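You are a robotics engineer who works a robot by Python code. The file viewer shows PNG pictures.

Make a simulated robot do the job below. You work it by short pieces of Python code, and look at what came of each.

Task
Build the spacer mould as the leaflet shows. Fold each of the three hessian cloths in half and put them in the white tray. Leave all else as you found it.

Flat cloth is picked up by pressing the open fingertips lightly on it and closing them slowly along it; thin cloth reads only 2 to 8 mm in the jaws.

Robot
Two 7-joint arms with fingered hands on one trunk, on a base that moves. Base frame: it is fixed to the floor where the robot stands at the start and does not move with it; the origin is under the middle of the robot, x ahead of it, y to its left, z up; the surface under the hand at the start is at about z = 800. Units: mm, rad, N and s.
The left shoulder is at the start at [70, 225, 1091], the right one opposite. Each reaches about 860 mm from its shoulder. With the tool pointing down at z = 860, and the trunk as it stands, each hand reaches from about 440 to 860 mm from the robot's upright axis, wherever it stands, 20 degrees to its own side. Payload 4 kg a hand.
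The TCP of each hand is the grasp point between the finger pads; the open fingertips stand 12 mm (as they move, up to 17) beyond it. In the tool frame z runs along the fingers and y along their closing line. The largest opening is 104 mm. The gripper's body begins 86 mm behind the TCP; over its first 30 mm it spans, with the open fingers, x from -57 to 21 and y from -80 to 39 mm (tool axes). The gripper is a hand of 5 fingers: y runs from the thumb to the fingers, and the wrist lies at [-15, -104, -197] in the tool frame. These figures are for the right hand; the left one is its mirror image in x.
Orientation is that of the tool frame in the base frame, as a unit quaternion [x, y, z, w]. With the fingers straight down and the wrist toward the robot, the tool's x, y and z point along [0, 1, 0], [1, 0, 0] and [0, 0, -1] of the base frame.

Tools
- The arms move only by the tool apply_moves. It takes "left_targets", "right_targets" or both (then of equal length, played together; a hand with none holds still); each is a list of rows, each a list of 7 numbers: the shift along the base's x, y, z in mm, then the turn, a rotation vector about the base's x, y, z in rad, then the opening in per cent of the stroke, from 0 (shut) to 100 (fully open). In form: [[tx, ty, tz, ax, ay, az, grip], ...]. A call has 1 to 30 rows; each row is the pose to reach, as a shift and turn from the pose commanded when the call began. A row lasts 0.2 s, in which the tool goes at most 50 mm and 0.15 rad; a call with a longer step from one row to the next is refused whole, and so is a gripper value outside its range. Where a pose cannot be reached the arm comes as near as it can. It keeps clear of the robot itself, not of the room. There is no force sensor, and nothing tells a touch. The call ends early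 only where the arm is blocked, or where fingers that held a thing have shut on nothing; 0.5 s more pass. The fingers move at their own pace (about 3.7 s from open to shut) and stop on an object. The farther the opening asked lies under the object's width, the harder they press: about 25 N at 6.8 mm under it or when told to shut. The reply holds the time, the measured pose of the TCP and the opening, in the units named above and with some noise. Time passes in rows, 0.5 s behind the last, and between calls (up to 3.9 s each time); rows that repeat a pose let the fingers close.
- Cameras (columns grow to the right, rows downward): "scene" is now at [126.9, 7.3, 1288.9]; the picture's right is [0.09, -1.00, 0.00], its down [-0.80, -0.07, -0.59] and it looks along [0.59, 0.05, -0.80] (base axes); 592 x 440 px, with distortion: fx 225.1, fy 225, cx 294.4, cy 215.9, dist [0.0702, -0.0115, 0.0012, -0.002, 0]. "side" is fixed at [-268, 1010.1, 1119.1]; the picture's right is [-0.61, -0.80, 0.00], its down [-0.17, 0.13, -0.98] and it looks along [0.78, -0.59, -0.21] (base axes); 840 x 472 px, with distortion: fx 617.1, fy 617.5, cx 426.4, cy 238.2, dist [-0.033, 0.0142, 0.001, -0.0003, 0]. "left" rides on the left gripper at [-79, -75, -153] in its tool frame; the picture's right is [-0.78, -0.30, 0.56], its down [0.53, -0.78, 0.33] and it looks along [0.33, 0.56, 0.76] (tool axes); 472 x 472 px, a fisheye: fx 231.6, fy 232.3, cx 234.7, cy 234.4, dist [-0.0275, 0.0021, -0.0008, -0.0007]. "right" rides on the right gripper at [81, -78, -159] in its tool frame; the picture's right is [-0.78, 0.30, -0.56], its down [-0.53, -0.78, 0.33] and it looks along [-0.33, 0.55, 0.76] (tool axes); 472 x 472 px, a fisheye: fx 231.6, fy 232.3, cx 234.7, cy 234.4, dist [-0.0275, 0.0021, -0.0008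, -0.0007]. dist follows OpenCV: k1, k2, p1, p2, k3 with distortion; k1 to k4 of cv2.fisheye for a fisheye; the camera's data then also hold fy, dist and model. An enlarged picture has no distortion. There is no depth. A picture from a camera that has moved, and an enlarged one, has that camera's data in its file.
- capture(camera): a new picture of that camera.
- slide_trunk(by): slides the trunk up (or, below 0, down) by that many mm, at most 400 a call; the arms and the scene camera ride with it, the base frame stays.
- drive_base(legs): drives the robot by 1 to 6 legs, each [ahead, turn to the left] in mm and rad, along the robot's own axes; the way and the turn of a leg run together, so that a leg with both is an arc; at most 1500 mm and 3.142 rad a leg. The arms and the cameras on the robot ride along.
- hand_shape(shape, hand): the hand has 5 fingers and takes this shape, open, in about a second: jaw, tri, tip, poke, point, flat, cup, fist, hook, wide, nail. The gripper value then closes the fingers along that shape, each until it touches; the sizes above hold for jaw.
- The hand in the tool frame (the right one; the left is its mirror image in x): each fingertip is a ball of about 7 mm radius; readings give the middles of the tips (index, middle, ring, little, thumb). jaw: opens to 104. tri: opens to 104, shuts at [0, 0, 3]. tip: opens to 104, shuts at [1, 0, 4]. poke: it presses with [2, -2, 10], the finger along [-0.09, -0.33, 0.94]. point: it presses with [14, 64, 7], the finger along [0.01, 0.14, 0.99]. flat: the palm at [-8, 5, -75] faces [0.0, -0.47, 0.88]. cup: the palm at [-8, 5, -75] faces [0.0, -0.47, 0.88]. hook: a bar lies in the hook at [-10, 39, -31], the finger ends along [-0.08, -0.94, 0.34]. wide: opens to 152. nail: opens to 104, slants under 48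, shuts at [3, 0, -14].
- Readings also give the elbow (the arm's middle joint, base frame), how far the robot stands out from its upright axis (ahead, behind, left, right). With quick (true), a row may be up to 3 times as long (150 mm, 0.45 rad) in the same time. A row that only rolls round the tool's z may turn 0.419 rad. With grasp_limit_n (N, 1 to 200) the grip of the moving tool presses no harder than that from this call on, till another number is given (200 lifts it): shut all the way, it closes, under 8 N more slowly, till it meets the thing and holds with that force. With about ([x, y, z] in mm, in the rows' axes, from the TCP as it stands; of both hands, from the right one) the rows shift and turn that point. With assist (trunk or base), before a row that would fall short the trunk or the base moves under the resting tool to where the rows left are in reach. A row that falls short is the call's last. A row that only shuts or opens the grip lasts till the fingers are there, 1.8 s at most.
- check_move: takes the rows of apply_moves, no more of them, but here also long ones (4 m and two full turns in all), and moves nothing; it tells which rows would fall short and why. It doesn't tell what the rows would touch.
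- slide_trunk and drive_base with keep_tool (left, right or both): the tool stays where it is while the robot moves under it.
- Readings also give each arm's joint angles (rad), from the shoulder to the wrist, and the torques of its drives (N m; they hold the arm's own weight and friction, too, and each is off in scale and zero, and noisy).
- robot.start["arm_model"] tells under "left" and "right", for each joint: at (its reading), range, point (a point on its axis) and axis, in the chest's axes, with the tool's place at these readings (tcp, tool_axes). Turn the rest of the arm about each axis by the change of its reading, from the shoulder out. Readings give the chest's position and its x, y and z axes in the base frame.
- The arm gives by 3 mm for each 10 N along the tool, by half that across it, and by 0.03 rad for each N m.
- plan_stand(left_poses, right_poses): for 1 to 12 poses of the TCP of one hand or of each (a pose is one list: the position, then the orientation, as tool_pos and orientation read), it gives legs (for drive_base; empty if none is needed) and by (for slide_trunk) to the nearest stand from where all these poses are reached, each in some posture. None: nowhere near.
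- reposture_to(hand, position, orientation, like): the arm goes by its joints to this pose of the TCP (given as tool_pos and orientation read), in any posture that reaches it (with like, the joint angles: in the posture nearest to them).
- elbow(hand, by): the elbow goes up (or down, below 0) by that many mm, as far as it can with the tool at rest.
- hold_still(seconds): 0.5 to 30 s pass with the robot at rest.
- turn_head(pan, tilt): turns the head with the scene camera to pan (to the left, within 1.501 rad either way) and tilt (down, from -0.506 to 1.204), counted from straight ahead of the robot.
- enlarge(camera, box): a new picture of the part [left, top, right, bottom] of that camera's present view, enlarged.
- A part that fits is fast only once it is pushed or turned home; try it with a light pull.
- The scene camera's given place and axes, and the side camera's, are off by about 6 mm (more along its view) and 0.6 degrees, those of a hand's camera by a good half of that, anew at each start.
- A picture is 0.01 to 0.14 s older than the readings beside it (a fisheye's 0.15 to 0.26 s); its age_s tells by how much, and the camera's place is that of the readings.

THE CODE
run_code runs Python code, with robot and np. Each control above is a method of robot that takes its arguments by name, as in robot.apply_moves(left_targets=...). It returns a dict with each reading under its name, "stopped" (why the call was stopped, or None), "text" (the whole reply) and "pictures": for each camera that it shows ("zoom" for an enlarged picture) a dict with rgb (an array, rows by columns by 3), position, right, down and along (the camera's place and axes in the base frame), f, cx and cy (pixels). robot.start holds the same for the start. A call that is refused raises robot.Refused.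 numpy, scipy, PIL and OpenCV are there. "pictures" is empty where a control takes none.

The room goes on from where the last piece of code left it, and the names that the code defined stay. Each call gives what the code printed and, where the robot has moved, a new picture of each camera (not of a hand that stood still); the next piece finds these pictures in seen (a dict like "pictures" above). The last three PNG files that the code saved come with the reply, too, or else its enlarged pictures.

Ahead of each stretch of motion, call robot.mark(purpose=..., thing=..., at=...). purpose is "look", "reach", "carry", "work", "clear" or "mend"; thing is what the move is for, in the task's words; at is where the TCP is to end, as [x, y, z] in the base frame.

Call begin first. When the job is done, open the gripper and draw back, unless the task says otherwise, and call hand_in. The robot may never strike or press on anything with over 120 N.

Request:
begin()

```text
The code runs in /workdir/runs/start0.
time_s: 0.0
left_tool_pos: [414.8, 426.5, 1065.6]
left_orientation: [0.707, 0.707, 0.001, -0.001]
left_gripper_width: 103.7
left_shape: jaw
left_fingertips: [[-6.0, 58.2, 3.0], [11.1, 58.8, 4.2], [27.6, 59.6, 0.0], [42.7, 57.3, -18.7], [-0.1, -59.4, 2.1]]
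left_joint angles: [0.469, 1.382, 0.281, 2.054, 1.449, -1.747, 0.428]
left_joint torques: [5.99, 12.34, 6.36, 0.06, -0.19, 0.78, 0.07]
left_elbow: [113.0, 550.0, 1050.0]
right_tool_pos: [603.1, -8.6, 1072.9]
right_orientation: [0.708, 0.707, 0.0, 0.0]
right_gripper_width: 103.7
right_shape: jaw
right_fingertips: [[6.0, 58.4, 2.8], [-11.0, 59.1, 4.0], [-28.3, 59.1, 0.3], [-42.4, 57.1, -19.2], [0.0, -58.4, 1.8]]
right_joint angles: [1.728, 0.248, -1.227, 1.447, 1.072, -1.703, 1.084]
right_joint torques: [19.44, -0.79, 8.18, 0.7, -0.72, 0.22, -0.09]
right_elbow: [389.0, -288.0, 1149.0]
trunk travel left (down, up): [-586.0, 354.0]
robot x, y, heading: [-1.5, -2.0, 0.0]
stands out: [680.0, 270.0, 620.0, 360.0]
chest position: [0.2, 0.3, 1091.1]
chest axes: [[1.0, 0.0, -0.0002], [0.0, 1.0, -0.0002], [0.0002, 0.0002, 1.0]]
head pan, tilt: [0.089, 0.935]
at 0 s; pictures: scene, right, left, side
```

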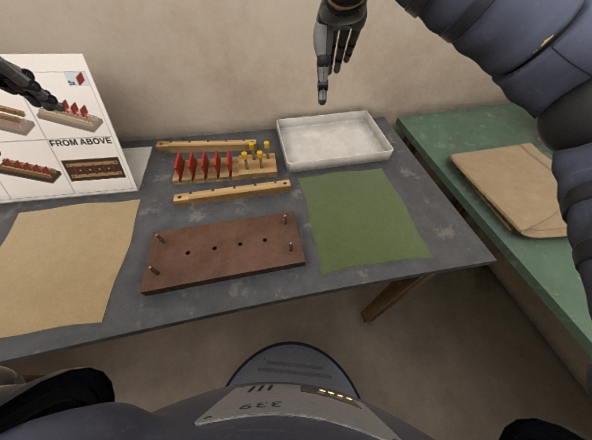

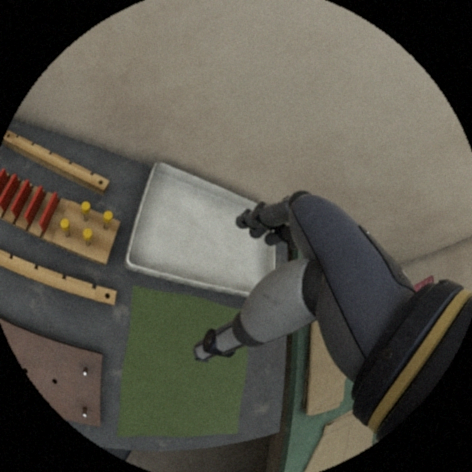

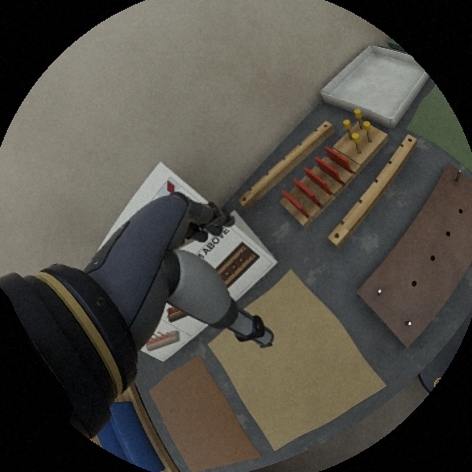

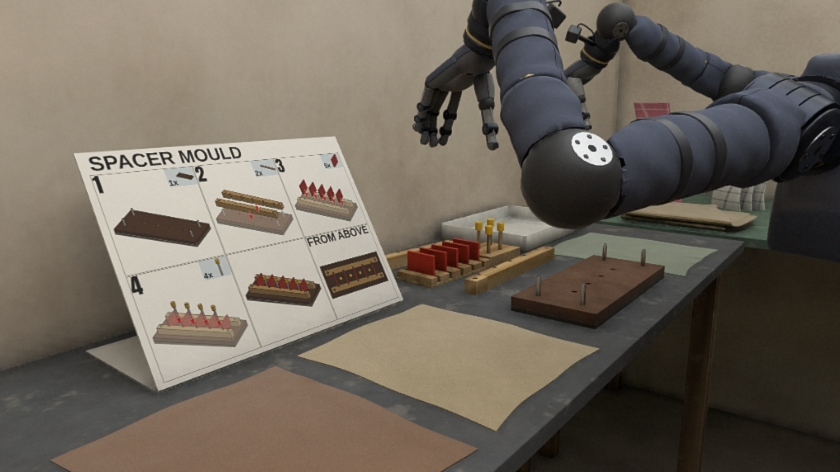

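```python
print(robot.start.keys())
print(robot.start['arm_model'])
from PIL import Image
def save(p,name):
    Image.fromarray(np.asarray(p['rgb']).astype(np.uint8)).save(name)
r=robot.enlarge(camera='side',box=[70,130,250,270]); save(r['pictures']['zoom'],'a.png')
print({k:v for k,v in r['pictures']['zoom'].items() if k!='rgb'}, r['pictures']['zoom']['rgb'].shape)
r=robot.enlarge(camera='side',box=[190,130,370,270]); save(r['pictures']['zoom'],'b.png')
r=robot.enlarge(camera='side',box=[220,220,410,350]); save(r['pictures']['zoom'],'c.png')
for k,p in robot.start['pictures'].items():
    print(k,{kk:v for kk,v in p.items() if kk!='rgb'})
```

```text
dict_keys(['stopped', 'text', 'time_s', 'left_tool_pos', 'left_orientation', 'left_gripper_width', 'left_shape', 'left_fingertips', 'left_joint angles', 'left_joint torques', 'left_elbow', 'right_tool_pos', 'right_orientation', 'right_gripper_width', 'right_shape', 'right_fingertips', 'right_joint angles', 'right_joint torques', 'right_elbow', 'trunk travel left (down, up)', 'robot x, y, heading', 'stands out', 'chest position', 'chest axes', 'head pan, tilt', 'pictures', 'arm_model'])
{'left': {'at': [0.47037, 1.38195, 0.28047, 2.05478, 1.44897, -1.74655, 0.4283], 'range': [[-1.15192, 2.96706], [-0.40143, 2.56563], [-2.56563, 2.56563], [0.03491, 2.51327], [-2.86234, 2.86234], [-2.00713, 2.00713], [-3.00197, 3.00197]], 'point': [[69.8, 154.8, 0.1], [69.8, 224.8, 0.1], [78.3, 322.0, -16.4], [112.6, 550.0, -41.5], [181.4, 527.1, 29.1], [309.8, 440.4, 172.0], [343.0, 440.5, 128.1]], 'axis': [[0.0, -1.0, -0.0002], [0.8913, -0.0001, 0.4533], [-0.0851, -0.9823, 0.1671], [0.6746, -0.1802, -0.7159], [-0.6095, 0.4112, -0.6778], [-0.3315, -0.9088, -0.2533], [-0.6025, -0.0027, 0.7981]], 'slides': [False, False, False, False, False, False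, False], 'tcp': [414.4, 426.0, -25.2], 'tool_axes': [[0.0, 1.0, 0.0033], [1.0, 0.0, 0.0008], [0.0008, 0.0033, -1.0]]}, 'right': {'at': [1.72857, 0.24871, -1.22714, 1.44758, 1.07216, -1.70396, 1.08455], 'range': [[-1.15192, 2.96706], [-0.40143, 2.56563], [-2.56563, 2.56563], [0.03491, 2.51327], [-2.86234, 2.86234], [-2.00713, 2.00713], [-3.00197, 3.00197]], 'point': [[69.8, -155.2, 0.0], [69.8, -225.2, 0.0], [164.6, -249.6, 15.1], [389.2, -288.2, 57.7], [436.8, -208.5, 98.1], [498.4, -24.0, 179.3], [531.5, -24.0, 135.3]], 'axis': [[0.0, -1.0, -0.0002], [0.1573, 0.0002, -0.9875], [0.9572, -0.2462, 0.1524], [-0.23, -0.3267, 0.9167], [0.2922, 0.8753, 0.3853], [0.7052, -0.4694, 0.5314], [0.6015, -0.0008, -0.7989]], 'slides': [False, False, False, False, False, False, False], 'tcp': [602.8, -9.1, -18.0], 'tool_axes': [[0.0023, 1.0, 0.0007], [1.0, -0.0023, -0.0004], [-0.0004, 0.0007, -1.0]]}}
{'position': array([-268. , 1010.1, 1119.1]), 'right': array([-0.6055, -0.7958,  0.    ]), 'down': array([-0.1672,  0.1272, -0.9777]), 'along': array([ 0.7781, -0.592 , -0.2101]), 'f': 2071.5, 'cx': 1321.0, 'cy': 367.5, 'age_s': 0.102} (475, 840, 3)
scene {'position': array([ 126.9,    7.3, 1288.9]), 'right': array([ 8.96e-02, -9.96e-01,  2.00e-04]), 'down': array([-0.8015, -0.0722, -0.5937]), 'along': array([ 0.5913,  0.0531, -0.8047]), 'f': 225.1, 'cx': 294.4, 'cy': 215.9, 'fy': 225.0, 'dist': array([ 0.0702, -0.0115,  0.0012, -0.002 ,  0.    ]), 'model': 'radial', 'age_s': 0.013}
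right {'position': array([ 524.2,   72.9, 1231.8]), 'right': array([ 0.2953, -0.7776,  0.5551]), 'down': array([-0.778 , -0.5329, -0.3327]), 'along': array([ 0.5545, -0.3336, -0.7623]), 'f': 231.6, 'cx': 234.7, 'cy': 234.4, 'fy': 232.3, 'dist': array([-0.0275,  0.0021, -0.0008, -0.0007]), 'model': 'fisheye', 'age_s': 0.236}
left {'position': array([ 339.9,  347.5, 1219.1]), 'right': array([-0.2953, -0.7738, -0.5604]), 'down': array([-0.777 ,  0.5358, -0.3304]), 'along': array([ 0.556 ,  0.3379, -0.7595]), 'f': 231.6, 'cx': 234.7, 'cy': 234.4, 'fy': 232.3, 'dist': array([-0.0275,  0.0021, -0.0008, -0.0007]), 'model': 'fisheye', 'age_s': 0.24}
side {'position': array([-268. , 1010.1, 1119.1]), 'right': array([-0.6055, -0.7958,  0.    ]), 'down': array([-0.1672,  0.1272, -0.9777]), 'along': array([ 0.7781, -0.592 , -0.2101]), 'f': 617.1, 'cx': 426.4, 'cy': 238.2, 'fy': 617.5, 'dist': array([-0.033 ,  0.0142,  0.001 , -0.0003,  0.    ]), 'model': 'radial', 'age_s': 0.102}
at 0 s; pictures: a.png, b.png, c.png
```

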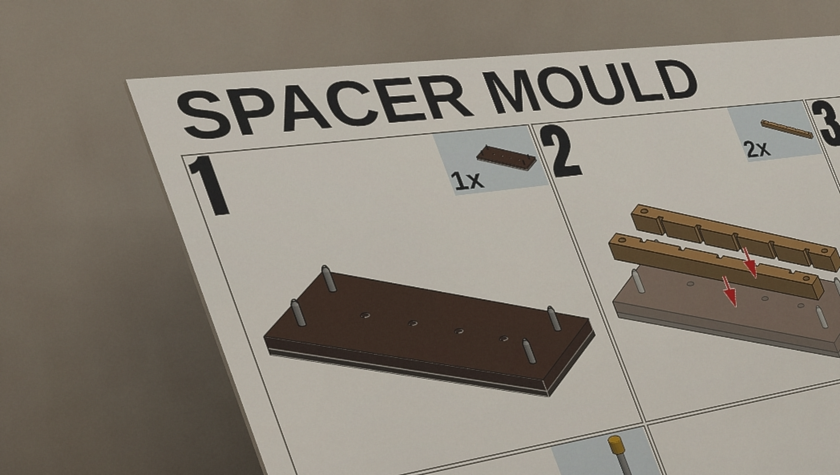

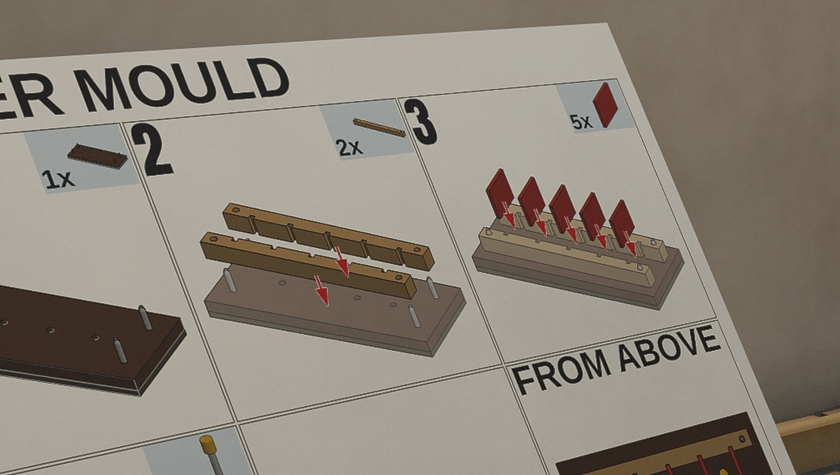

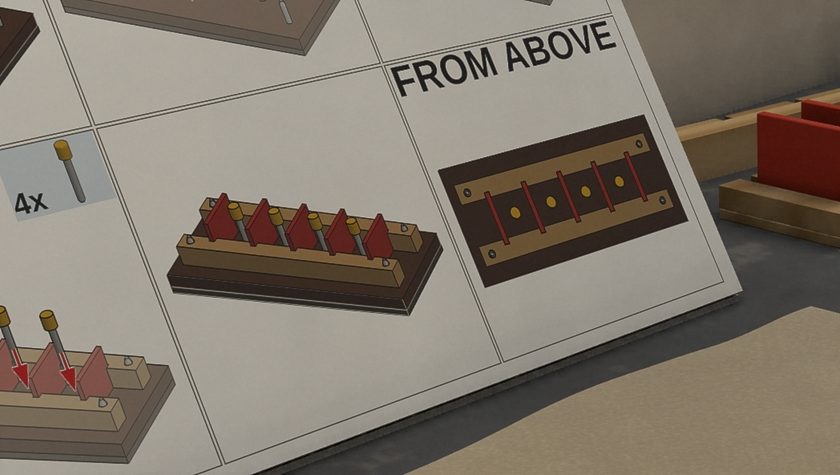

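```python
Z={}
def zoom(cam,box,name=None,key=None):
    r=robot.enlarge(camera=cam,box=box); p=r['pictures']['zoom']
    if name: save(p,name)
    Z[key or name]=p
    return p
p=zoom('scene',[130,120,310,220],'a.png','sc_parts'); print(p['rgb'].shape,p['f'])
p=zoom('scene',[130,200,320,305],'b.png','sc_base')
p=zoom('side',[380,200,570,310],'c.png','side_parts')
```

```text
(444, 592, 3) 764.7
at 0 s; pictures: a.png, b.png, c.png
```

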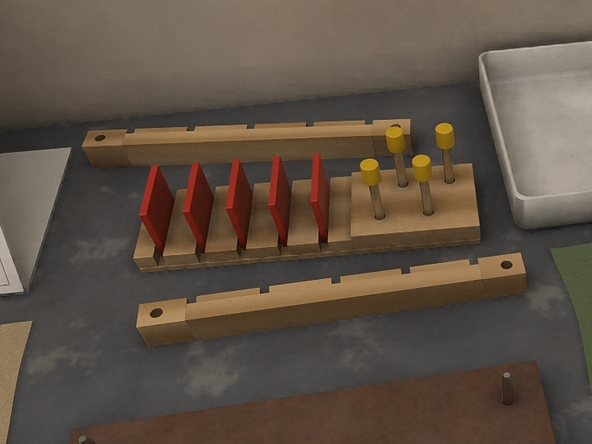

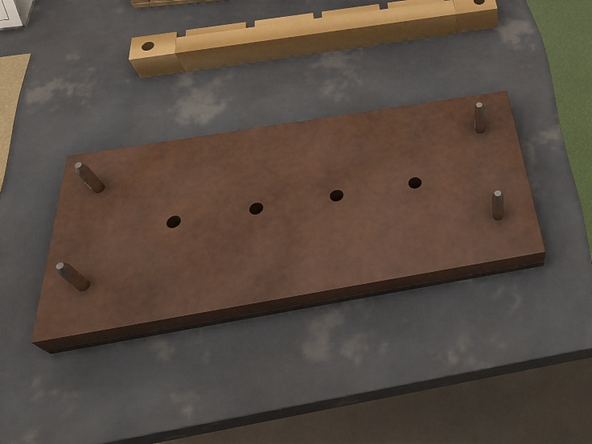

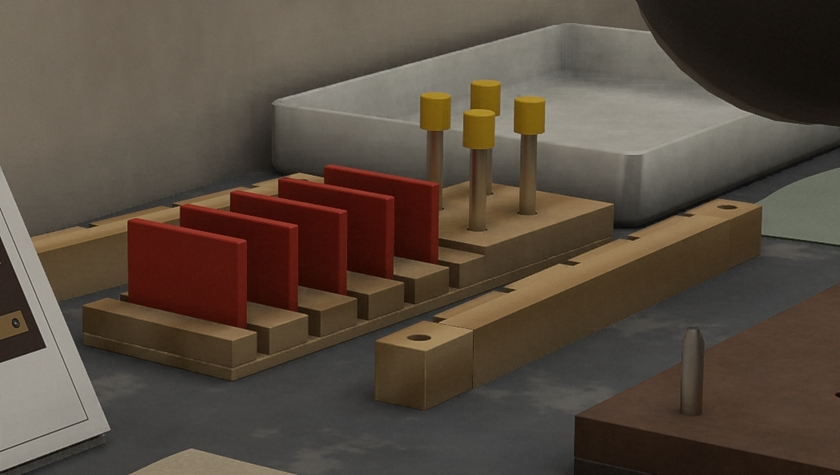

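```python
import cv2
from scipy.spatial.transform import Rotation as Rot
from scipy.optimize import least_squares
np.set_printoptions(precision=2,suppress=True,linewidth=160)
def camR(p):
    R=np.array([p['right'],p['down'],p['along']],float)
    U,S,Vt=np.linalg.svd(R); return U@Vt
def Kof(p): return np.array([[p['f'],0,p['cx']],[0,p.get('fy',p['f']),p['cy']],[0,0,1.]])
def rayc(p,u,v):
    K=Kof(p); pt=np.array([[[u,v]]],float)
    m=p.get('model')
    if m=='fisheye':
        x=(u-p['cx'])/p['f']; y=(v-p['cy'])/p['fy']; td=np.hypot(x,y); t=td; k=p['dist']
        for i in range(20):
            t=td/(1+k[0]*t**2+k[1]*t**4+k[2]*t**6+k[3]*t**8)
        d=np.array([x/td*np.sin(t),y/td*np.sin(t),np.cos(t)])
    elif m=='radial':
        n=cv2.undistortPointsIter(pt,K,np.array(p['dist'],float),None,None,(3,100,1e-9))[0,0]; d=np.array([n[0],n[1],1])
    else:
        d=np.array([(u-p['cx'])/p['f'],(v-p['cy'])/p.get('fy',p['f']),1])
    return d/np.linalg.norm(d)
def ray(p,u,v): return np.array(p['position'],float), camR(p).T@rayc(p,u,v)
def proj(p,X):
    X=np.atleast_2d(np.array(X,float)); c=(X-p['position'])@camR(p).T
    m=p.get('model')
    if m=='fisheye':
        r=np.hypot(c[:,0],c[:,1]); t=np.arctan2(r,c[:,2]); k=p['dist']
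        td=t*(1+k[0]*t**2+k[1]*t**4+k[2]*t**6+k[3]*t**8)
        o=np.c_[p['f']*td*c[:,0]/r+p['cx'],p['fy']*td*c[:,1]/r+p['cy']]
    elif m=='radial':
        o=cv2.projectPoints(c,np.zeros(3),np.zeros(3),Kof(p),np.array(p['dist'],float))[0][:,0]
    else:
        o=np.c_[p['f']*c[:,0]/c[:,2]+p['cx'],p.get('fy',p['f'])*c[:,1]/c[:,2]+p['cy']]
    return o if len(o)>1 else o[0]
def onz(p,u,v,z):
    o,d=ray(p,u,v); return o+d*(z-o[2])/d[2]
def tri(obs):
    A=np.zeros((3,3));b=np.zeros(3); rs=[]
    for p,u,v in obs:
        o,d=ray(p,u,v); M=np.eye(3)-np.outer(d,d); A+=M; b+=M@o; rs.append((o,M))
    X=np.linalg.solve(A,b)
    return X,np.array([np.linalg.norm(M@(X-o)) for o,M in rs])
S0=robot.start['pictures']
p=zoom('left',[230,100,430,260],'a.png','l_parts'); print(p['rgb'].shape,{k:v for k,v in p.items() if k!='rgb'})
p=zoom('right',[0,120,150,320],'b.png','r_parts');print(p['rgb'].shape,{k:v for k,v in p.items() if k!='rgb'})
p=zoom('side',[500,230,680,340],'c.png','side_base')
print({k:v for k,v in Z['sc_parts'].items() if k!='rgb'})
```

```text
(472, 472, 3) {'position': array([ 339.9,  347.5, 1219.1]), 'right': array([-0.3 , -0.77, -0.56]), 'down': array([-0.78,  0.54, -0.33]), 'along': array([ 0.56,  0.34, -0.76]), 'f': 319.8, 'cx': 7.2, 'cy': 370.8, 'age_s': 0.24}
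(472, 472, 3) {'position': array([ 524.2,   72.9, 1231.8]), 'right': array([ 0.3 , -0.78,  0.56]), 'down': array([-0.78, -0.53, -0.33]), 'along': array([ 0.55, -0.33, -0.76]), 'f': 166.0, 'cx': 355.7, 'cy': 355.7, 'age_s': 0.236}
{'position': array([ 126.9,    7.3, 1288.9]), 'right': array([ 0.09, -1.  ,  0.  ]), 'down': array([-0.8 , -0.07, -0.59]), 'along': array([ 0.59,  0.05, -0.8 ]), 'f': 764.7, 'cx': 538.8, 'cy': 376.2, 'age_s': 0.013}
at 0 s; pictures: a.png, b.png, c.png
```

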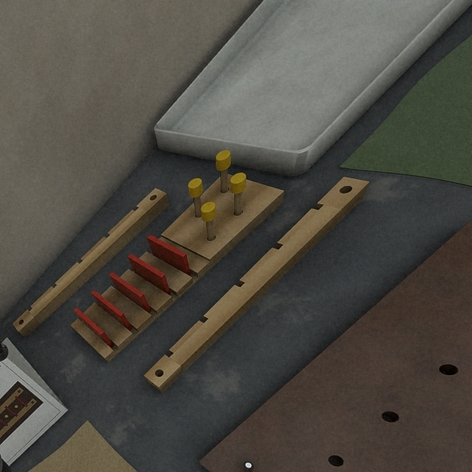

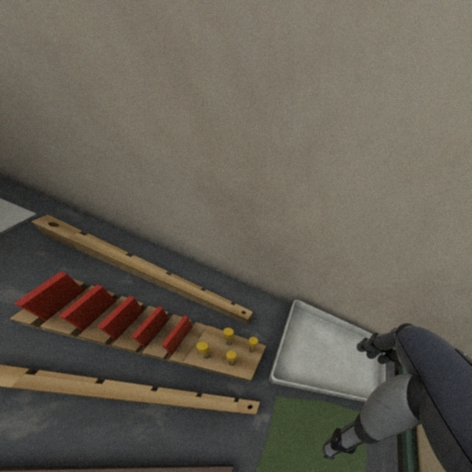

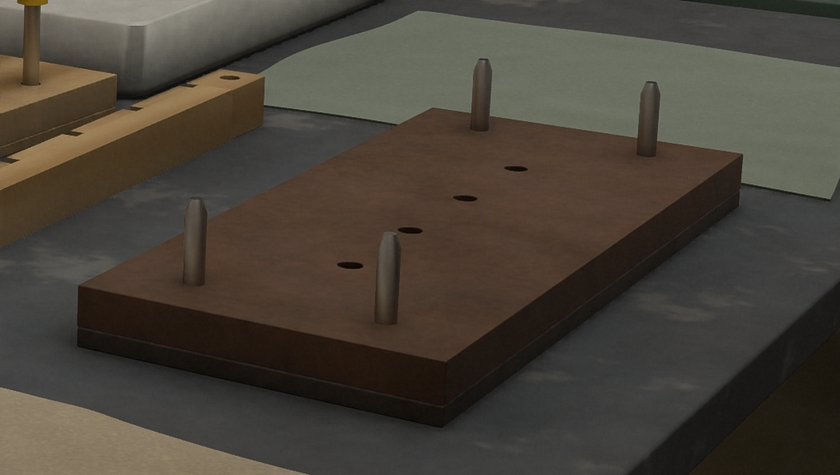

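```python
pts={'h1':((173.5,221.5),(349.5,265)),'h2':((256,208.5),(410,230)),'h3':((336.5,195.5),(465,198)),'h4':((415,183),(515.5,168.5)),
'pNL':((60,266),(389,233)),'pFL':((78.5,165),(196,198)),'pFR':((479,104),(483,59)),'pNR':((497.5,193),(651,82)),
'cNL':((32,343),(446,362)),'cFL':((67,156),(79,287)),'cFR':((507,91),(433,108)),'cNR':((544,253),(742,154))}
for k,(a,b) in pts.items():
    print(k,*tri([(Z['sc_base'],*a),(Z['side_base'],*b)]))
pts2={'nrL':((156.5,312.5),(419.5,337.5)),'nrR':((506,264.5),(727,207)),'y1':((370,165),(478.5,113)),'y2':((421.5,160),(529.5,99)),'y3':((394.5,132),(435,96)),'y4':((444.5,128),(485.5,83))}
for k,(a,b) in pts2.items():
    print(k,*tri([(Z['sc_parts'],*a),(Z['side_parts'],*b)]))
p=zoom('left',[340,160,472,360],'a.png','l_base')
p=zoom('right',[0,300,130,440],'b.png','r_base')
p=zoom('right',[0,170,130,310],'c.png','r_parts2')
```

```text
h1 [336.62 259.89 833.99] [3.37 3.37]
h2 [351.83 205.78 834.08] [3.22 3.22]
h3 [367.25 151.76 834.13] [3.11 3.11]
h4 [382.6   97.8  834.17] [2.92 2.92]
pNL [286.27 302.04 865.14] [2.84 2.84]
pFL [357.09 321.58 865.97] [3.78 3.78]
pFR [432.96  55.9  866.75] [3.28 3.28]
pNR [362.22  35.6  865.94] [2.58 2.58]
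cNL [247.34 318.79 832.9 ] [2.64 2.64]
cFL [380.43 356.44 834.29] [4.7 4.7]
cFR [470.83  39.08 834.9 ] [3.43 3.43]
cNR [337.45   2.02 833.87] [2.04 2.04]
nrL [487.54 335.87 836.92] [5.35 5.35]
nrR [564.23  72.18 837.5 ] [4.29 4.29]
y1 [614.5  186.77 889.3 ] [4.59 4.59]
y2 [623.34 146.11 889.99] [4.77 4.77]
y3 [657.41 175.19 889.96] [5.04 5.04]
y4 [666.3  134.22 890.29] [4.94 4.94]
at 0 s; pictures: a.png, b.png, c.png
```

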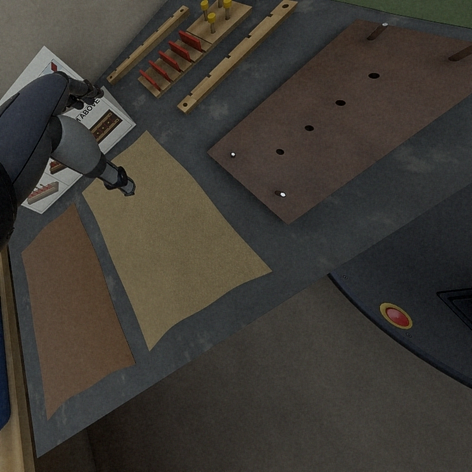

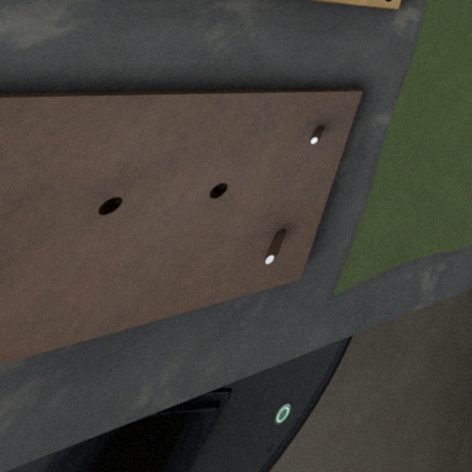

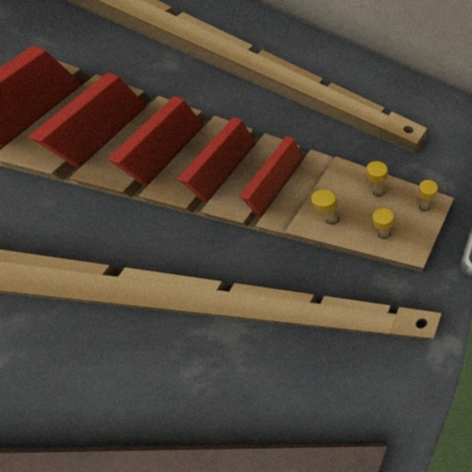

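```python
import time
def zat(cam,pic,X,half=25):
    u,v=proj(pic,X); H,W=pic['rgb'].shape[:2]
    hw=half*W/H if W>H else half
    box=[int(round(u-hw)),int(round(v-half)),int(round(u+hw)),int(round(v+half))]
    box=[max(0,box[0]),max(0,box[1]),min(W,box[2]),min(H,box[3])]
    return robot.enlarge(camera=cam,box=box)['pictures']['zoom']
def sheet(imgs,name,cols=4,size=None):
    ims=[np.asarray(i['rgb'] if isinstance(i,dict) else i).astype(np.uint8) for i in imgs]
    if size: ims=[cv2.resize(i,(size,int(size*i.shape[0]/i.shape[1])),interpolation=cv2.INTER_AREA) for i in ims]
    h=max(i.shape[0] for i in ims); w=max(i.shape[1] for i in ims)
    rows=(len(ims)+cols-1)//cols
    o=np.zeros((rows*h,min(cols,len(ims))*w,3),np.uint8)
    for k,i in enumerate(ims): o[(k//cols)*h:(k//cols)*h+i.shape[0],(k%cols)*w:(k%cols)*w+i.shape[1]]=i
    Image.fromarray(o).save(name)
F0={'h1':[336.6,259.9,834],'h2':[351.8,205.8,834],'h3':[367.2,151.8,834],'h4':[382.6,97.8,834],
'pNL':[286.3,302,866],'pFL':[357,321.6,866],'pFR':[433,56,866],'pNR':[362.2,35.6,866],
'nrL':[487.5,335.9,837],'nrR':[564.2,72.2,837],'y1':[614.5,186.8,890],'y4':[666.3,134.2,890]}
F0['frL']=onz(Z['sc_parts'],100,137.5,837); F0['frR']=onz(Z['sc_parts'],396,124,837)
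print(F0['frL'],F0['frR'])
t=time.time()
T0={}
for cam in ['scene','left','right','side']:
    for k,X in F0.items():
        u,v=proj(S0[cam],X); H,W=S0[cam]['rgb'].shape[:2]
        if 5<u<W-5 and 5<v<H-5:
            T0[cam,k]=zat(cam,S0[cam],X,half=18)
print(time.time()-t, list(T0.keys()))
for cam,n in [('scene','a.png'),('left','b.png'),('right','c.png')]:
    sheet([v for (c,k),v in T0.items() if c==cam],n,cols=5,size=236)
```

```text
[703.23 479.36 837.  ] [749.45 202.38 837.  ]
16.797735452651978 [('scene', 'h1'), ('scene', 'h2'), ('scene', 'h3'), ('scene', 'h4'), ('scene', 'pNL'), ('scene', 'pFL'), ('scene', 'pFR'), ('scene', 'pNR'), ('scene', 'nrL'), ('scene', 'nrR'), ('scene', 'y1'), ('scene', 'y4'), ('scene', 'frL'), ('scene', 'frR'), ('left', 'h1'), ('left', 'h2'), ('left', 'h3'), ('left', 'pNL'), ('left', 'pFL'), ('left', 'nrL'), ('left', 'nrR'), ('left', 'y1'), ('left', 'y4'), ('left', 'frL'), ('left', 'frR'), ('right', 'h3'), ('right', 'h4'), ('right', 'pFR'), ('right', 'pNR'), ('right', 'nrR'), ('right', 'y1'), ('right', 'y4'), ('right', 'frL'), ('right', 'frR'), ('side', 'h1'), ('side', 'h2'), ('side', 'h3'), ('side', 'h4'), ('side', 'pNL'), ('side', 'pFL'), ('side', 'pFR'), ('side', 'pNR'), ('side', 'nrL'), ('side', 'nrR'), ('side', 'y1'), ('side', 'y4'), ('side', 'frL'), ('side', 'frR')]
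at 0 s; pictures: a.png, b.png, c.png
```

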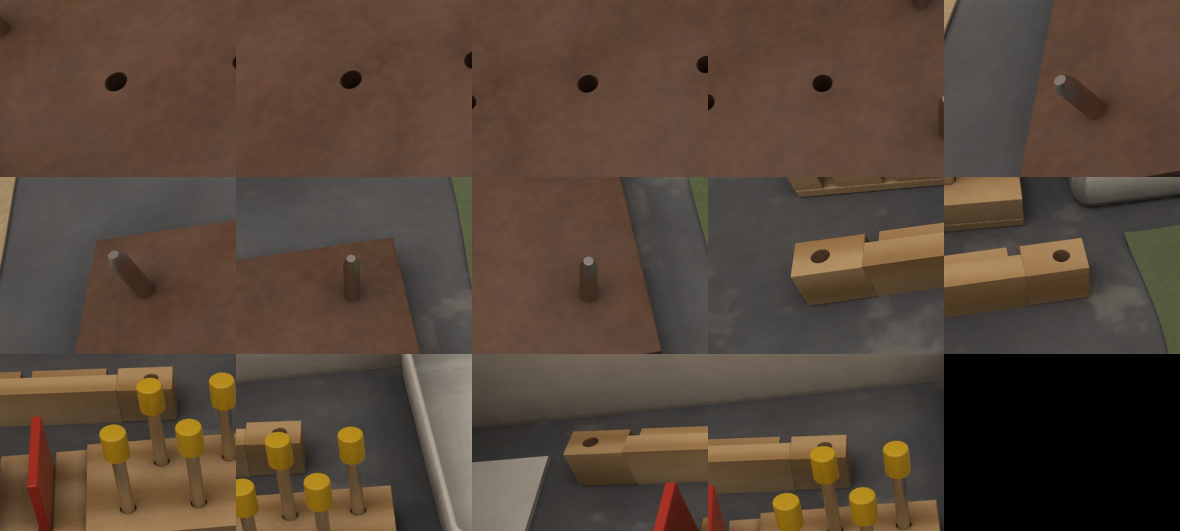

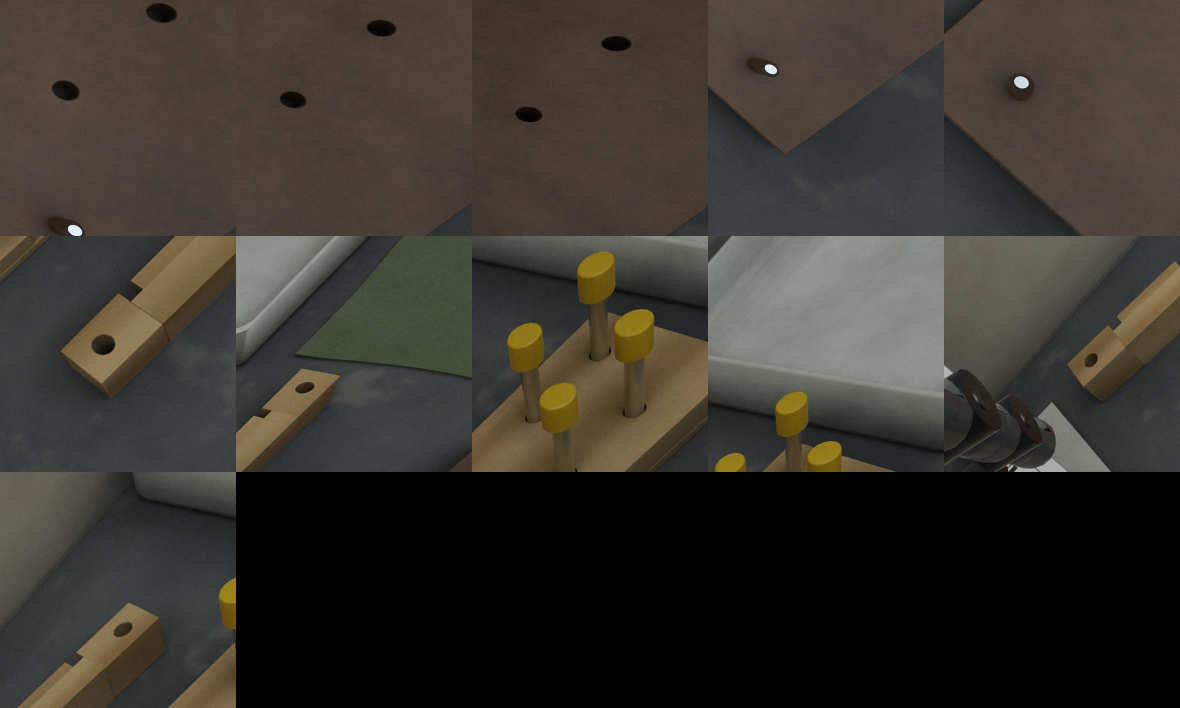

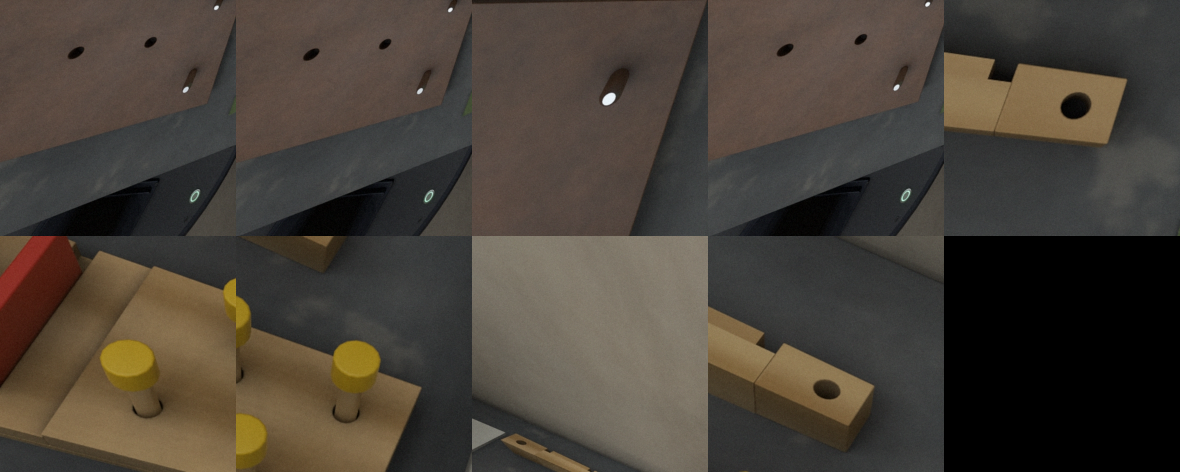

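```python
from scipy import ndimage as ndi
def ortho(p,X,half=20,res=0.1,ax=None,ay=None,hy=None):
    # plane picture around X; columns along ax, rows along ay (default: right=-y, down=-x)
    ax=np.array([0,-1.,0]) if ax is None else np.array(ax,float); ay=np.array([-1.,0,0]) if ay is None else np.array(ay,float)
    hy=hy or half
    gx=np.arange(-half,half+res/2,res); gy=np.arange(-hy,hy+res/2,res)
    A,B=np.meshgrid(gx,gy); P=np.array(X,float)+A[...,None]*ax+B[...,None]*ay
    uv=proj(p,P.reshape(-1,3)).reshape(A.shape+(2,)).astype(np.float32)
    im=cv2.remap(np.asarray(p['rgb']).astype(np.uint8),uv[...,0],uv[...,1],cv2.INTER_LINEAR)
    return im,(lambda c,r: np.array(X,float)+(c*res-half)*ax+(r*res-hy)*ay)
def findcirc(p,X,rr,sign,search=14,res=0.1,chan=None):
    half=search+rr[1]+2
    im,f=ortho(p,X,half,res)
    g=im.astype(float).mean(2) if chan is None else im.astype(float)@np.array(chan,float)
    g=ndi.gaussian_filter(g,2.0)
    gy,gx=np.gradient(g)
    best=(-1e9,)
    n=g.shape[0]; c0=(n-1)/2
    yy,xx=np.mgrid[:n,:n]; ok=np.hypot(xx-c0,yy-c0)<search/res
    mag=np.hypot(gx,gy); s=np.sqrt(mag+1e-6)
    for r in np.arange(rr[0],rr[1]+.01,0.25):
        R=r/res; m=int(R+4); ky,kx=np.mgrid[-m:m+1,-m:m+1]; d=np.hypot(kx,ky)+1e-9; w=np.exp(-(d-R)**2/2/1.5**2); w/=w.sum()
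        sc=sign*(cv2.filter2D(gx/s,-1,w*kx/d)+cv2.filter2D(gy/s,-1,w*ky/d))
        sc[~ok]=-1e9; i=np.unravel_index(sc.argmax(),sc.shape)
        if sc[i]>best[0]: best=(sc[i],i[1],i[0],R)
    _,cx,cy,R=best
    for it in range(2):
        th=np.linspace(0,2*np.pi,72,endpoint=False); rs=np.arange(R-6,R+6.01,.25)
        xs=cx+np.cos(th)[:,None]*rs; ys=cy+np.sin(th)[:,None]*rs
        d=sign*(ndi.map_coordinates(gx,[ys,xs],order=1)*np.cos(th)[:,None]+ndi.map_coordinates(gy,[ys,xs],order=1)*np.sin(th)[:,None])
        j=d.argmax(1); w=np.sqrt(np.clip(d.max(1),0,None)); w=w/w.max(); w[(j==0)|(j==len(rs)-1)]=0
        ex=xs[np.arange(72),j]; ey=ys[np.arange(72),j]
        o=least_squares(lambda q:w*(np.hypot(ex-q[0],ey-q[1])-q[2]),[cx,cy,R],loss='soft_l1',f_scale=0.7); cx,cy,R=o.x
    v=im.copy(); cv2.circle(v,(int(cx*16),int(cy*16)),int(R*16),(0,255,0),1,cv2.LINE_AA,4)
    P=f(cx,cy)
    return P,R*res,best[0],v
SPEC={'h':((3.5,6),1),'p':((1.5,3),-1),'n':((3.5,6),1),'f':((3.5,6),1),'y':((6,8.5),-1)}
OB0=[];vs=[]
for (cam,k),p in T0.items():
    if cam=='side': continue
    rr,sg=SPEC[k[0]]
    P,R,sc,v=findcirc(p,F0[k],rr,sg,search=18)
    print(cam,k,P,round(R,2),round(sc,2)); cv2.putText(v,cam+' '+k,(5,30),0,1,(255,255,255),2); vs.append(v)
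    OB0.append((cam,k,p,proj(p,P)))
sheet(vs,'a.png',cols=7,size=200)
sheet([v for (c,k),v in T0.items() if c=='side'],'b.png',cols=4,size=420)
```

```text
scene h1 [339.96 262.29 834.  ] 4.83 2.65
scene h2 [355.38 207.83 834.  ] 4.83 2.53
scene h3 [370.68 153.63 834.  ] 4.83 2.52
scene h4 [386.16  99.5  834.  ] 4.8 2.62
scene pNL [288.89 304.05 866.  ] 2.22 2.71
scene pFL [360.99 325.44 866.  ] 2.22 2.38
scene pFR [436.71  57.36 866.  ] 2.22 2.83
scene pNR [364.99  36.65 866.  ] 2.2 2.96
scene nrL [493.35 340.56 837.  ] 4.9 3.03
scene nrR [570.11  73.76 837.  ] 4.89 2.95
scene y1 [621.03 190.68 890.  ] 7.46 2.33
scene y4 [674.15 137.65 890.  ] 7.47 2.15
scene frL [702.47 478.99 837.  ] 4.93 2.4
scene frR [744.77 201.92 837.  ] 4.96 1.39
left h1 [349.18 264.84 834.  ] 4.61 2.43
left h2 [363.75 214.11 834.  ] 4.59 2.33
left h3 [378.1  163.56 834.  ] 4.56 2.34
left pNL [301.86 304.27 866.  ] 2.08 5.08
left pFL [368.72 323.34 866.  ] 2.07 5.0
left nrL [492.54 337.85 837.  ] 4.55 3.1
left nrR [564.51  90.05 837.  ] 4.53 2.97
left y1 [608.57 200.07 890.  ] 6.74 1.75
left y4 [657.28 151.16 890.  ] 6.79 0.6
left frL [699.56 462.25 837.  ] 3.29 0.62
left frR [739.3  212.19 837.  ] 3.84 0.65
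right h3 [368.11 150.82 834.  ] 4.74 2.3
right h4 [383.47  97.6  834.  ] 4.67 2.27
right pFR [433.28  56.33 866.  ] 2.22 4.96
right pNR [363.18  36.22 866.  ] 2.28 3.85
right nrR [565.32  72.24 837.  ] 4.73 3.2
right y1 [613.67 186.73 890.  ] 7.02 1.82
right y4 [665.92 134.99 890.  ] 7.18 2.06
right frL [689.6  466.33 837.  ] 4.6 1.59
right frR [734.19 197.38 837.  ] 4.77 2.84
at 0 s; pictures: a.png, b.png
```

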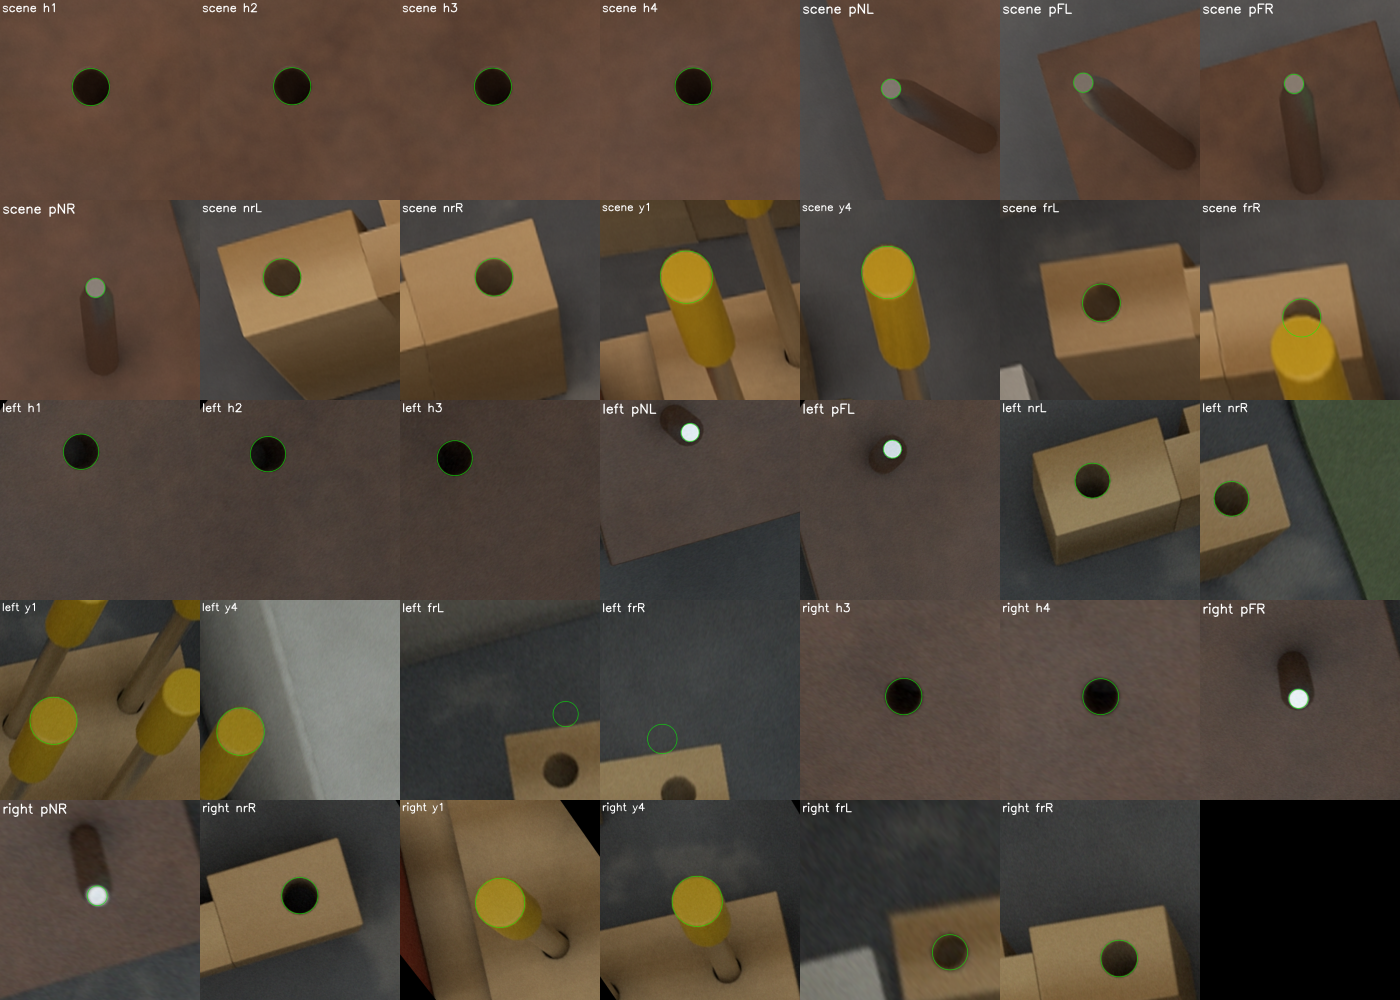

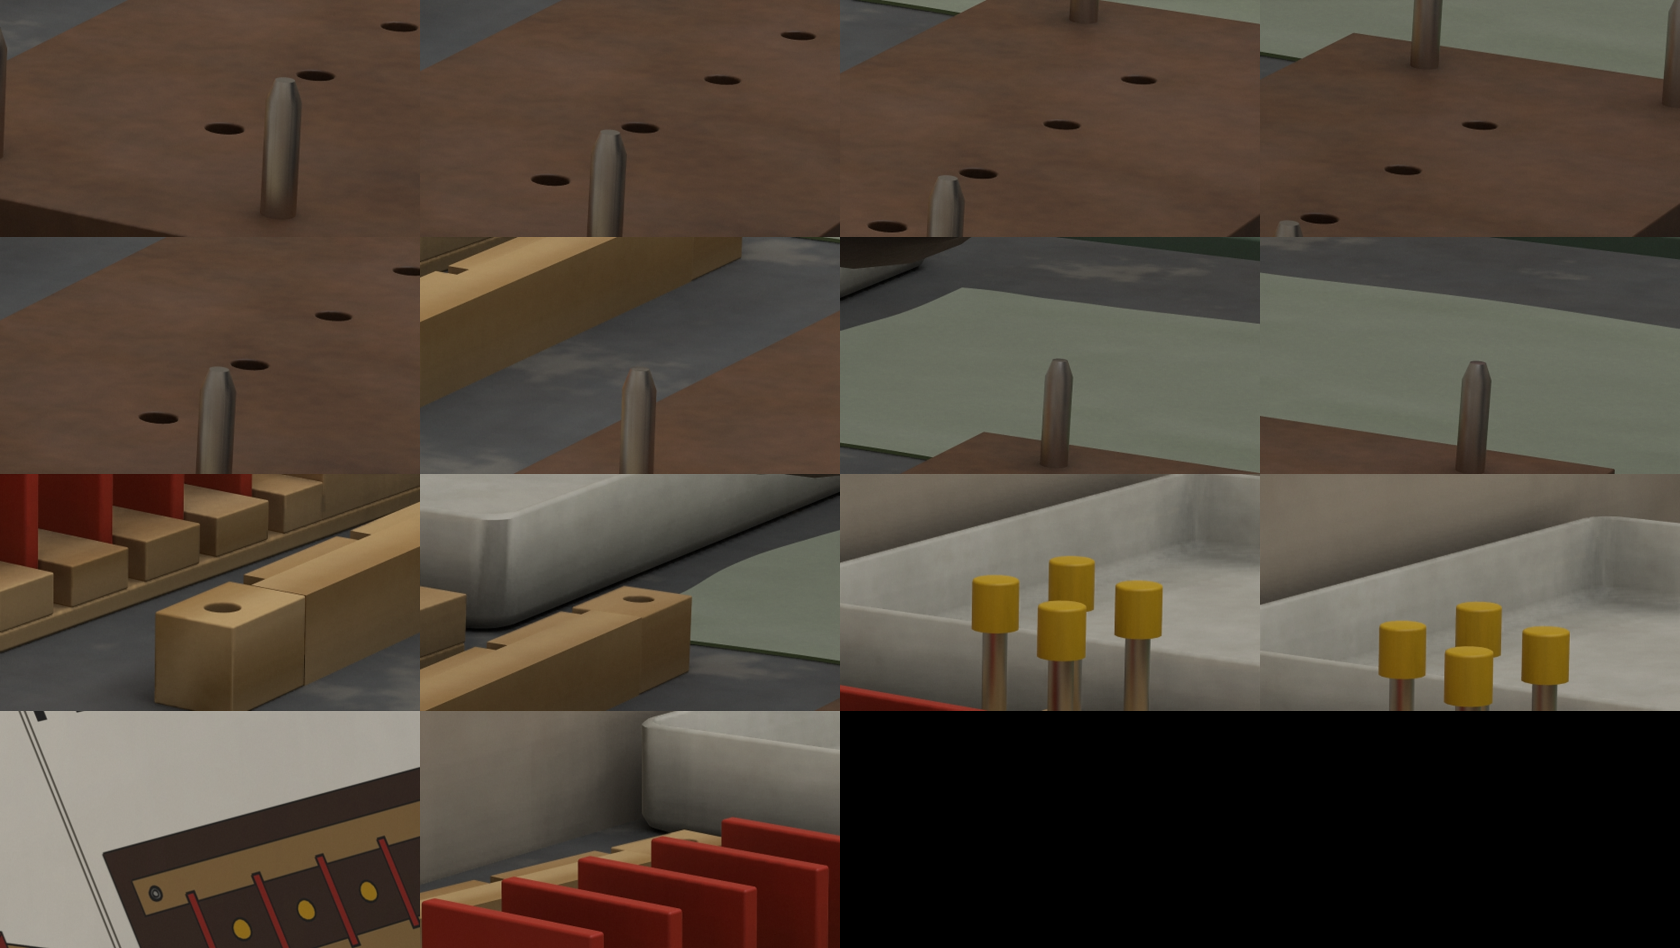

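```python
OB=[o for o in OB0 if not ((o[0]=='left' and o[1] in('frL','frR')) or (o[0]=='scene' and o[1]=='frR'))]
for k,X in [('frL',[686,463,837]),('frR',[722,209,837])]:
    p=T0['left',k]; P,R,sc,v=findcirc(p,X,(3.5,6),1,search=8); print(k,P,R,sc); OB.append(('left',k,p,proj(p,P)))
man={'h1':(224.5,129),'h2':(640-420,128),'h3':(1062-840,125),'h4':(1479.5-1260,125.5),'pNL':(218.5,370-237),'pFL':(640-420,371-237),'pFR':(1060-840,360.5-237),'pNR':(1478-1260,363-237),
'nrL':(222.5,607.5-474),'nrR':(638.5-420,599-474),'y1':(1062-840,605.5-474),'y4':(1479-1260,606-474)}
for k,(u,v) in man.items(): OB.append(('side',k,T0['side',k],np.array([u*2+.5,v*2+.5])))
def corr(p,c):
    q=dict(p); R=camR(p); R2=Rot.from_rotvec(c[3:6]).as_matrix()@R
    q['position']=np.array(p['position'])+R.T@c[:3]; q['right'],q['down'],q['along']=R2; return q
def BA(OB,sig,names,X0,extra=None,verbose=True):
    cams=list(sig); nc=len(cams)
    def unpack(x): return {c:x[6*i:6*i+6] for i,c in enumerate(cams)},{k:x[6*nc+3*i:6*nc+3*i+3] for i,k in enumerate(names)}
    def res(x):
        C,X=unpack(x); r=[]
        for c,k,p,uv in OB:
            o,d=ray(corr(p,C[c]),*uv); v=X[k]-o; L=np.linalg.norm(v); r+=list(np.cross(v/L,d)/4e-4)
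        for c in cams: r+=list(C[c]/np.array([sig[c][0]]*3+[sig[c][1]]*3))
        if extra: r+=extra(X)
        return np.array(r)
    x0=np.r_[np.zeros(6*nc),np.concatenate([X0[k] for k in names])]
    o=least_squares(res,x0,x_scale='jac'); C,X=unpack(o.x)
    if verbose:
        r=o.fun[:3*len(OB)].reshape(-1,3)
        print('cost',o.cost,'rms',np.sqrt((r**2).sum(1).mean()))
        for c in cams: print(c,C[c][:3],np.degrees(C[c][3:]))
        for k in names: print(k,X[k],[(o_[0],round(float(np.linalg.norm(rr)),1)) for o_,rr in zip(OB,r) if o_[1]==k])
    return C,X
def ex(X):
    r=[]
    for g in (['h1','h2','h3','h4'],['pNL','pFL','pFR','pNR'],['nrL','nrR','frL','frR']):
        z=np.mean([X[k][2] for k in g]); r+=[(X[k][2]-z)/0.1 for k in g]
    return r
C,X=BA(OB,{'scene':(4,.007),'side':(4,.007),'left':(20,.04),'right':(2.5,.004)},list(F0),F0,ex)
```

```text
frL [684.85 463.53 837.  ] 4.545522351653142 2.4018779078060706
frR [724.98 207.98 837.  ] 4.527570160774675 2.6467939903870397
cost 9.321752061679614 rms 0.3025816189953968
scene [-3.66  1.39  5.17] [ 0.39 -0.59  0.16]
side [ 3.05 -6.62 -3.63] [ 0.31  0.3  -0.24]
left [ -4.75   4.76 -20.8 ] [-0.26 -0.19  0.23]
right [0.46 0.17 1.76] [ 0.23 -0.04 -0.05]
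h1 [337.01 257.18 831.12] [('scene', 0.2), ('left', 0.1), ('side', 0.0)]
h2 [352.32 203.63 831.11] [('scene', 0.1), ('left', 0.1), ('side', 0.1)]
h3 [367.5  150.16 831.11] [('scene', 0.1), ('left', 0.2), ('right', 0.3), ('side', 0.1)]
h4 [382.83  96.64 831.12] [('scene', 0.1), ('right', 0.1), ('side', 0.4)]
pNL [286.94 298.74 862.94] [('scene', 0.4), ('left', 0.0), ('side', 0.5)]
pFL [357.63 318.89 862.95] [('scene', 0.5), ('left', 0.3), ('side', 0.9)]
pFR [432.81  55.03 862.97] [('scene', 0.3), ('right', 0.2), ('side', 0.3)]
pNR [362.14  34.94 862.96] [('scene', 0.4), ('right', 0.3), ('side', 0.2)]
nrL [488.65 333.88 832.5 ] [('scene', 0.3), ('left', 0.3), ('side', 0.4)]
nrR [565.66  70.58 832.51] [('scene', 0.2), ('left', 0.2), ('right', 0.1), ('side', 0.3)]
y1 [615.11 186.21 884.95] [('scene', 0.2), ('left', 0.4), ('right', 0.3), ('side', 0.5)]
y4 [667.57 133.65 885.17] [('scene', 0.3), ('left', 0.0), ('right', 0.2), ('side', 0.4)]
frL [691.9  466.67 832.53] [('scene', 0.4), ('right', 0.2), ('left', 0.1)]
frR [735.98 195.96 832.53] [('right', 0.3), ('left', 0.4)]
at 0 s; pictures: none, as the robot has not moved
```

```python
CAL=dict(C); FX=dict(X)
def cp(cam,p): return corr(p,CAL[cam])
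O=np.mean([FX[k] for k in ['h1','h2','h3','h4']],0)
d=(FX['pNL']+FX['pFL']-FX['pNR']-FX['pFR']); d[2]=0; B=d/np.linalg.norm(d); A=np.array([B[1],-B[0],0]); TH=np.arctan2(A[1],A[0])
print(O,A,B,TH,np.degrees(TH))
def toT(X): X=np.array(X,float); return np.array([(X-O)@A,(X-O)@B,X[2]])
def frT(a,b,z): X=O+a*A+b*B; X[2]=z; return X
for k in FX: print(k,toT(FX[k]))
sb=cp('scene',Z['sc_base']); db=cp('side',Z['side_base'])
for k,a,b in [('cNL',(32,343),(446,362)),('cFL',(67,156),(79,287)),('cFR',(507,91),(433,108)),('cNR',(544,253),(742,154)),('cNLbot',(51,352.5),(443,427)),('cNRbot',(544,265.5),(739,206))]:
    X_,e=tri([(sb,*a),(db,*b)]); print(k,toT(X_),e)
def topview(p,a0,a1,b0,b1,z,res=1.0,grid=100):
    c=frT((a0+a1)/2,(b0+b1)/2,z)
    im,f=ortho(p,c,(b1-b0)/2,res,ax=-B,ay=-A,hy=(a1-a0)/2)
    im=np.ascontiguousarray(im)
    if grid:
        for a in range(int(np.ceil(a0/grid))*grid,int(a1)+1,grid):
            y=int(round((a1-a)/res)); cv2.line(im,(0,y),(12,y),(0,255,255),1); cv2.putText(im,str(a),(14,y+4),0,.4,(0,255,255),1)
            for b in range(int(np.ceil(b0/grid))*grid,int(b1)+1,grid):
                x=int(round((b1-b)/res)); cv2.drawMarker(im,(x,y),(0,255,255),cv2.MARKER_CROSS,5,1)
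        for b in range(int(np.ceil(b0/grid))*grid,int(b1)+1,grid):
            x=int(round((b1-b)/res)); cv2.putText(im,str(b),(x-12,12),0,.4,(0,255,255),1)
    return im
Image.fromarray(topview(cp('scene',S0['scene']),-200,600,-800,700,806)).save('a.png')
Image.fromarray(topview(cp('left',S0['left']),-200,600,-500,1100,806)).save('b.png')
```

```text
[359.92 176.9  831.12] [0.96 0.27 0.  ] [-0.27  0.96  0.  ] 0.2776310680903513 15.907088463286314
h1 [ -0.02  83.48 831.12]
h2 [  0.02  27.78 831.11]
h3 [ -0.04 -27.79 831.11]
h4 [  0.04 -83.47 831.12]
pNL [-36.79 137.18 862.94]
pFL [ 36.72 137.18 862.95]
pFR [  36.7  -137.18  862.97]
pNR [ -36.77 -137.13  862.96]
nrL [166.83 115.69 832.5 ]
nrR [ 168.73 -158.64  832.51]
y1 [247.97 -60.99 884.95]
y4 [ 284.02 -125.92  885.17]
frL [398.69 187.68 832.53]
frR [366.89 -84.74 832.53]
cNL [-69.36 163.39 830.51] [0.33 0.33]
cFL [ 69.24 163.77 830.63] [0.26 0.26]
cFR [  69.24 -164.12  830.84] [0.13 0.13]
cNR [ -69.61 -162.72  830.95] [0.66 0.66]
cNLbot [-68.87 162.93 807.84] [0.27 0.27]
cNRbot [ -69.25 -164.12  807.74] [0.16 0.16]
at 0 s; pictures: a.png, b.png
```

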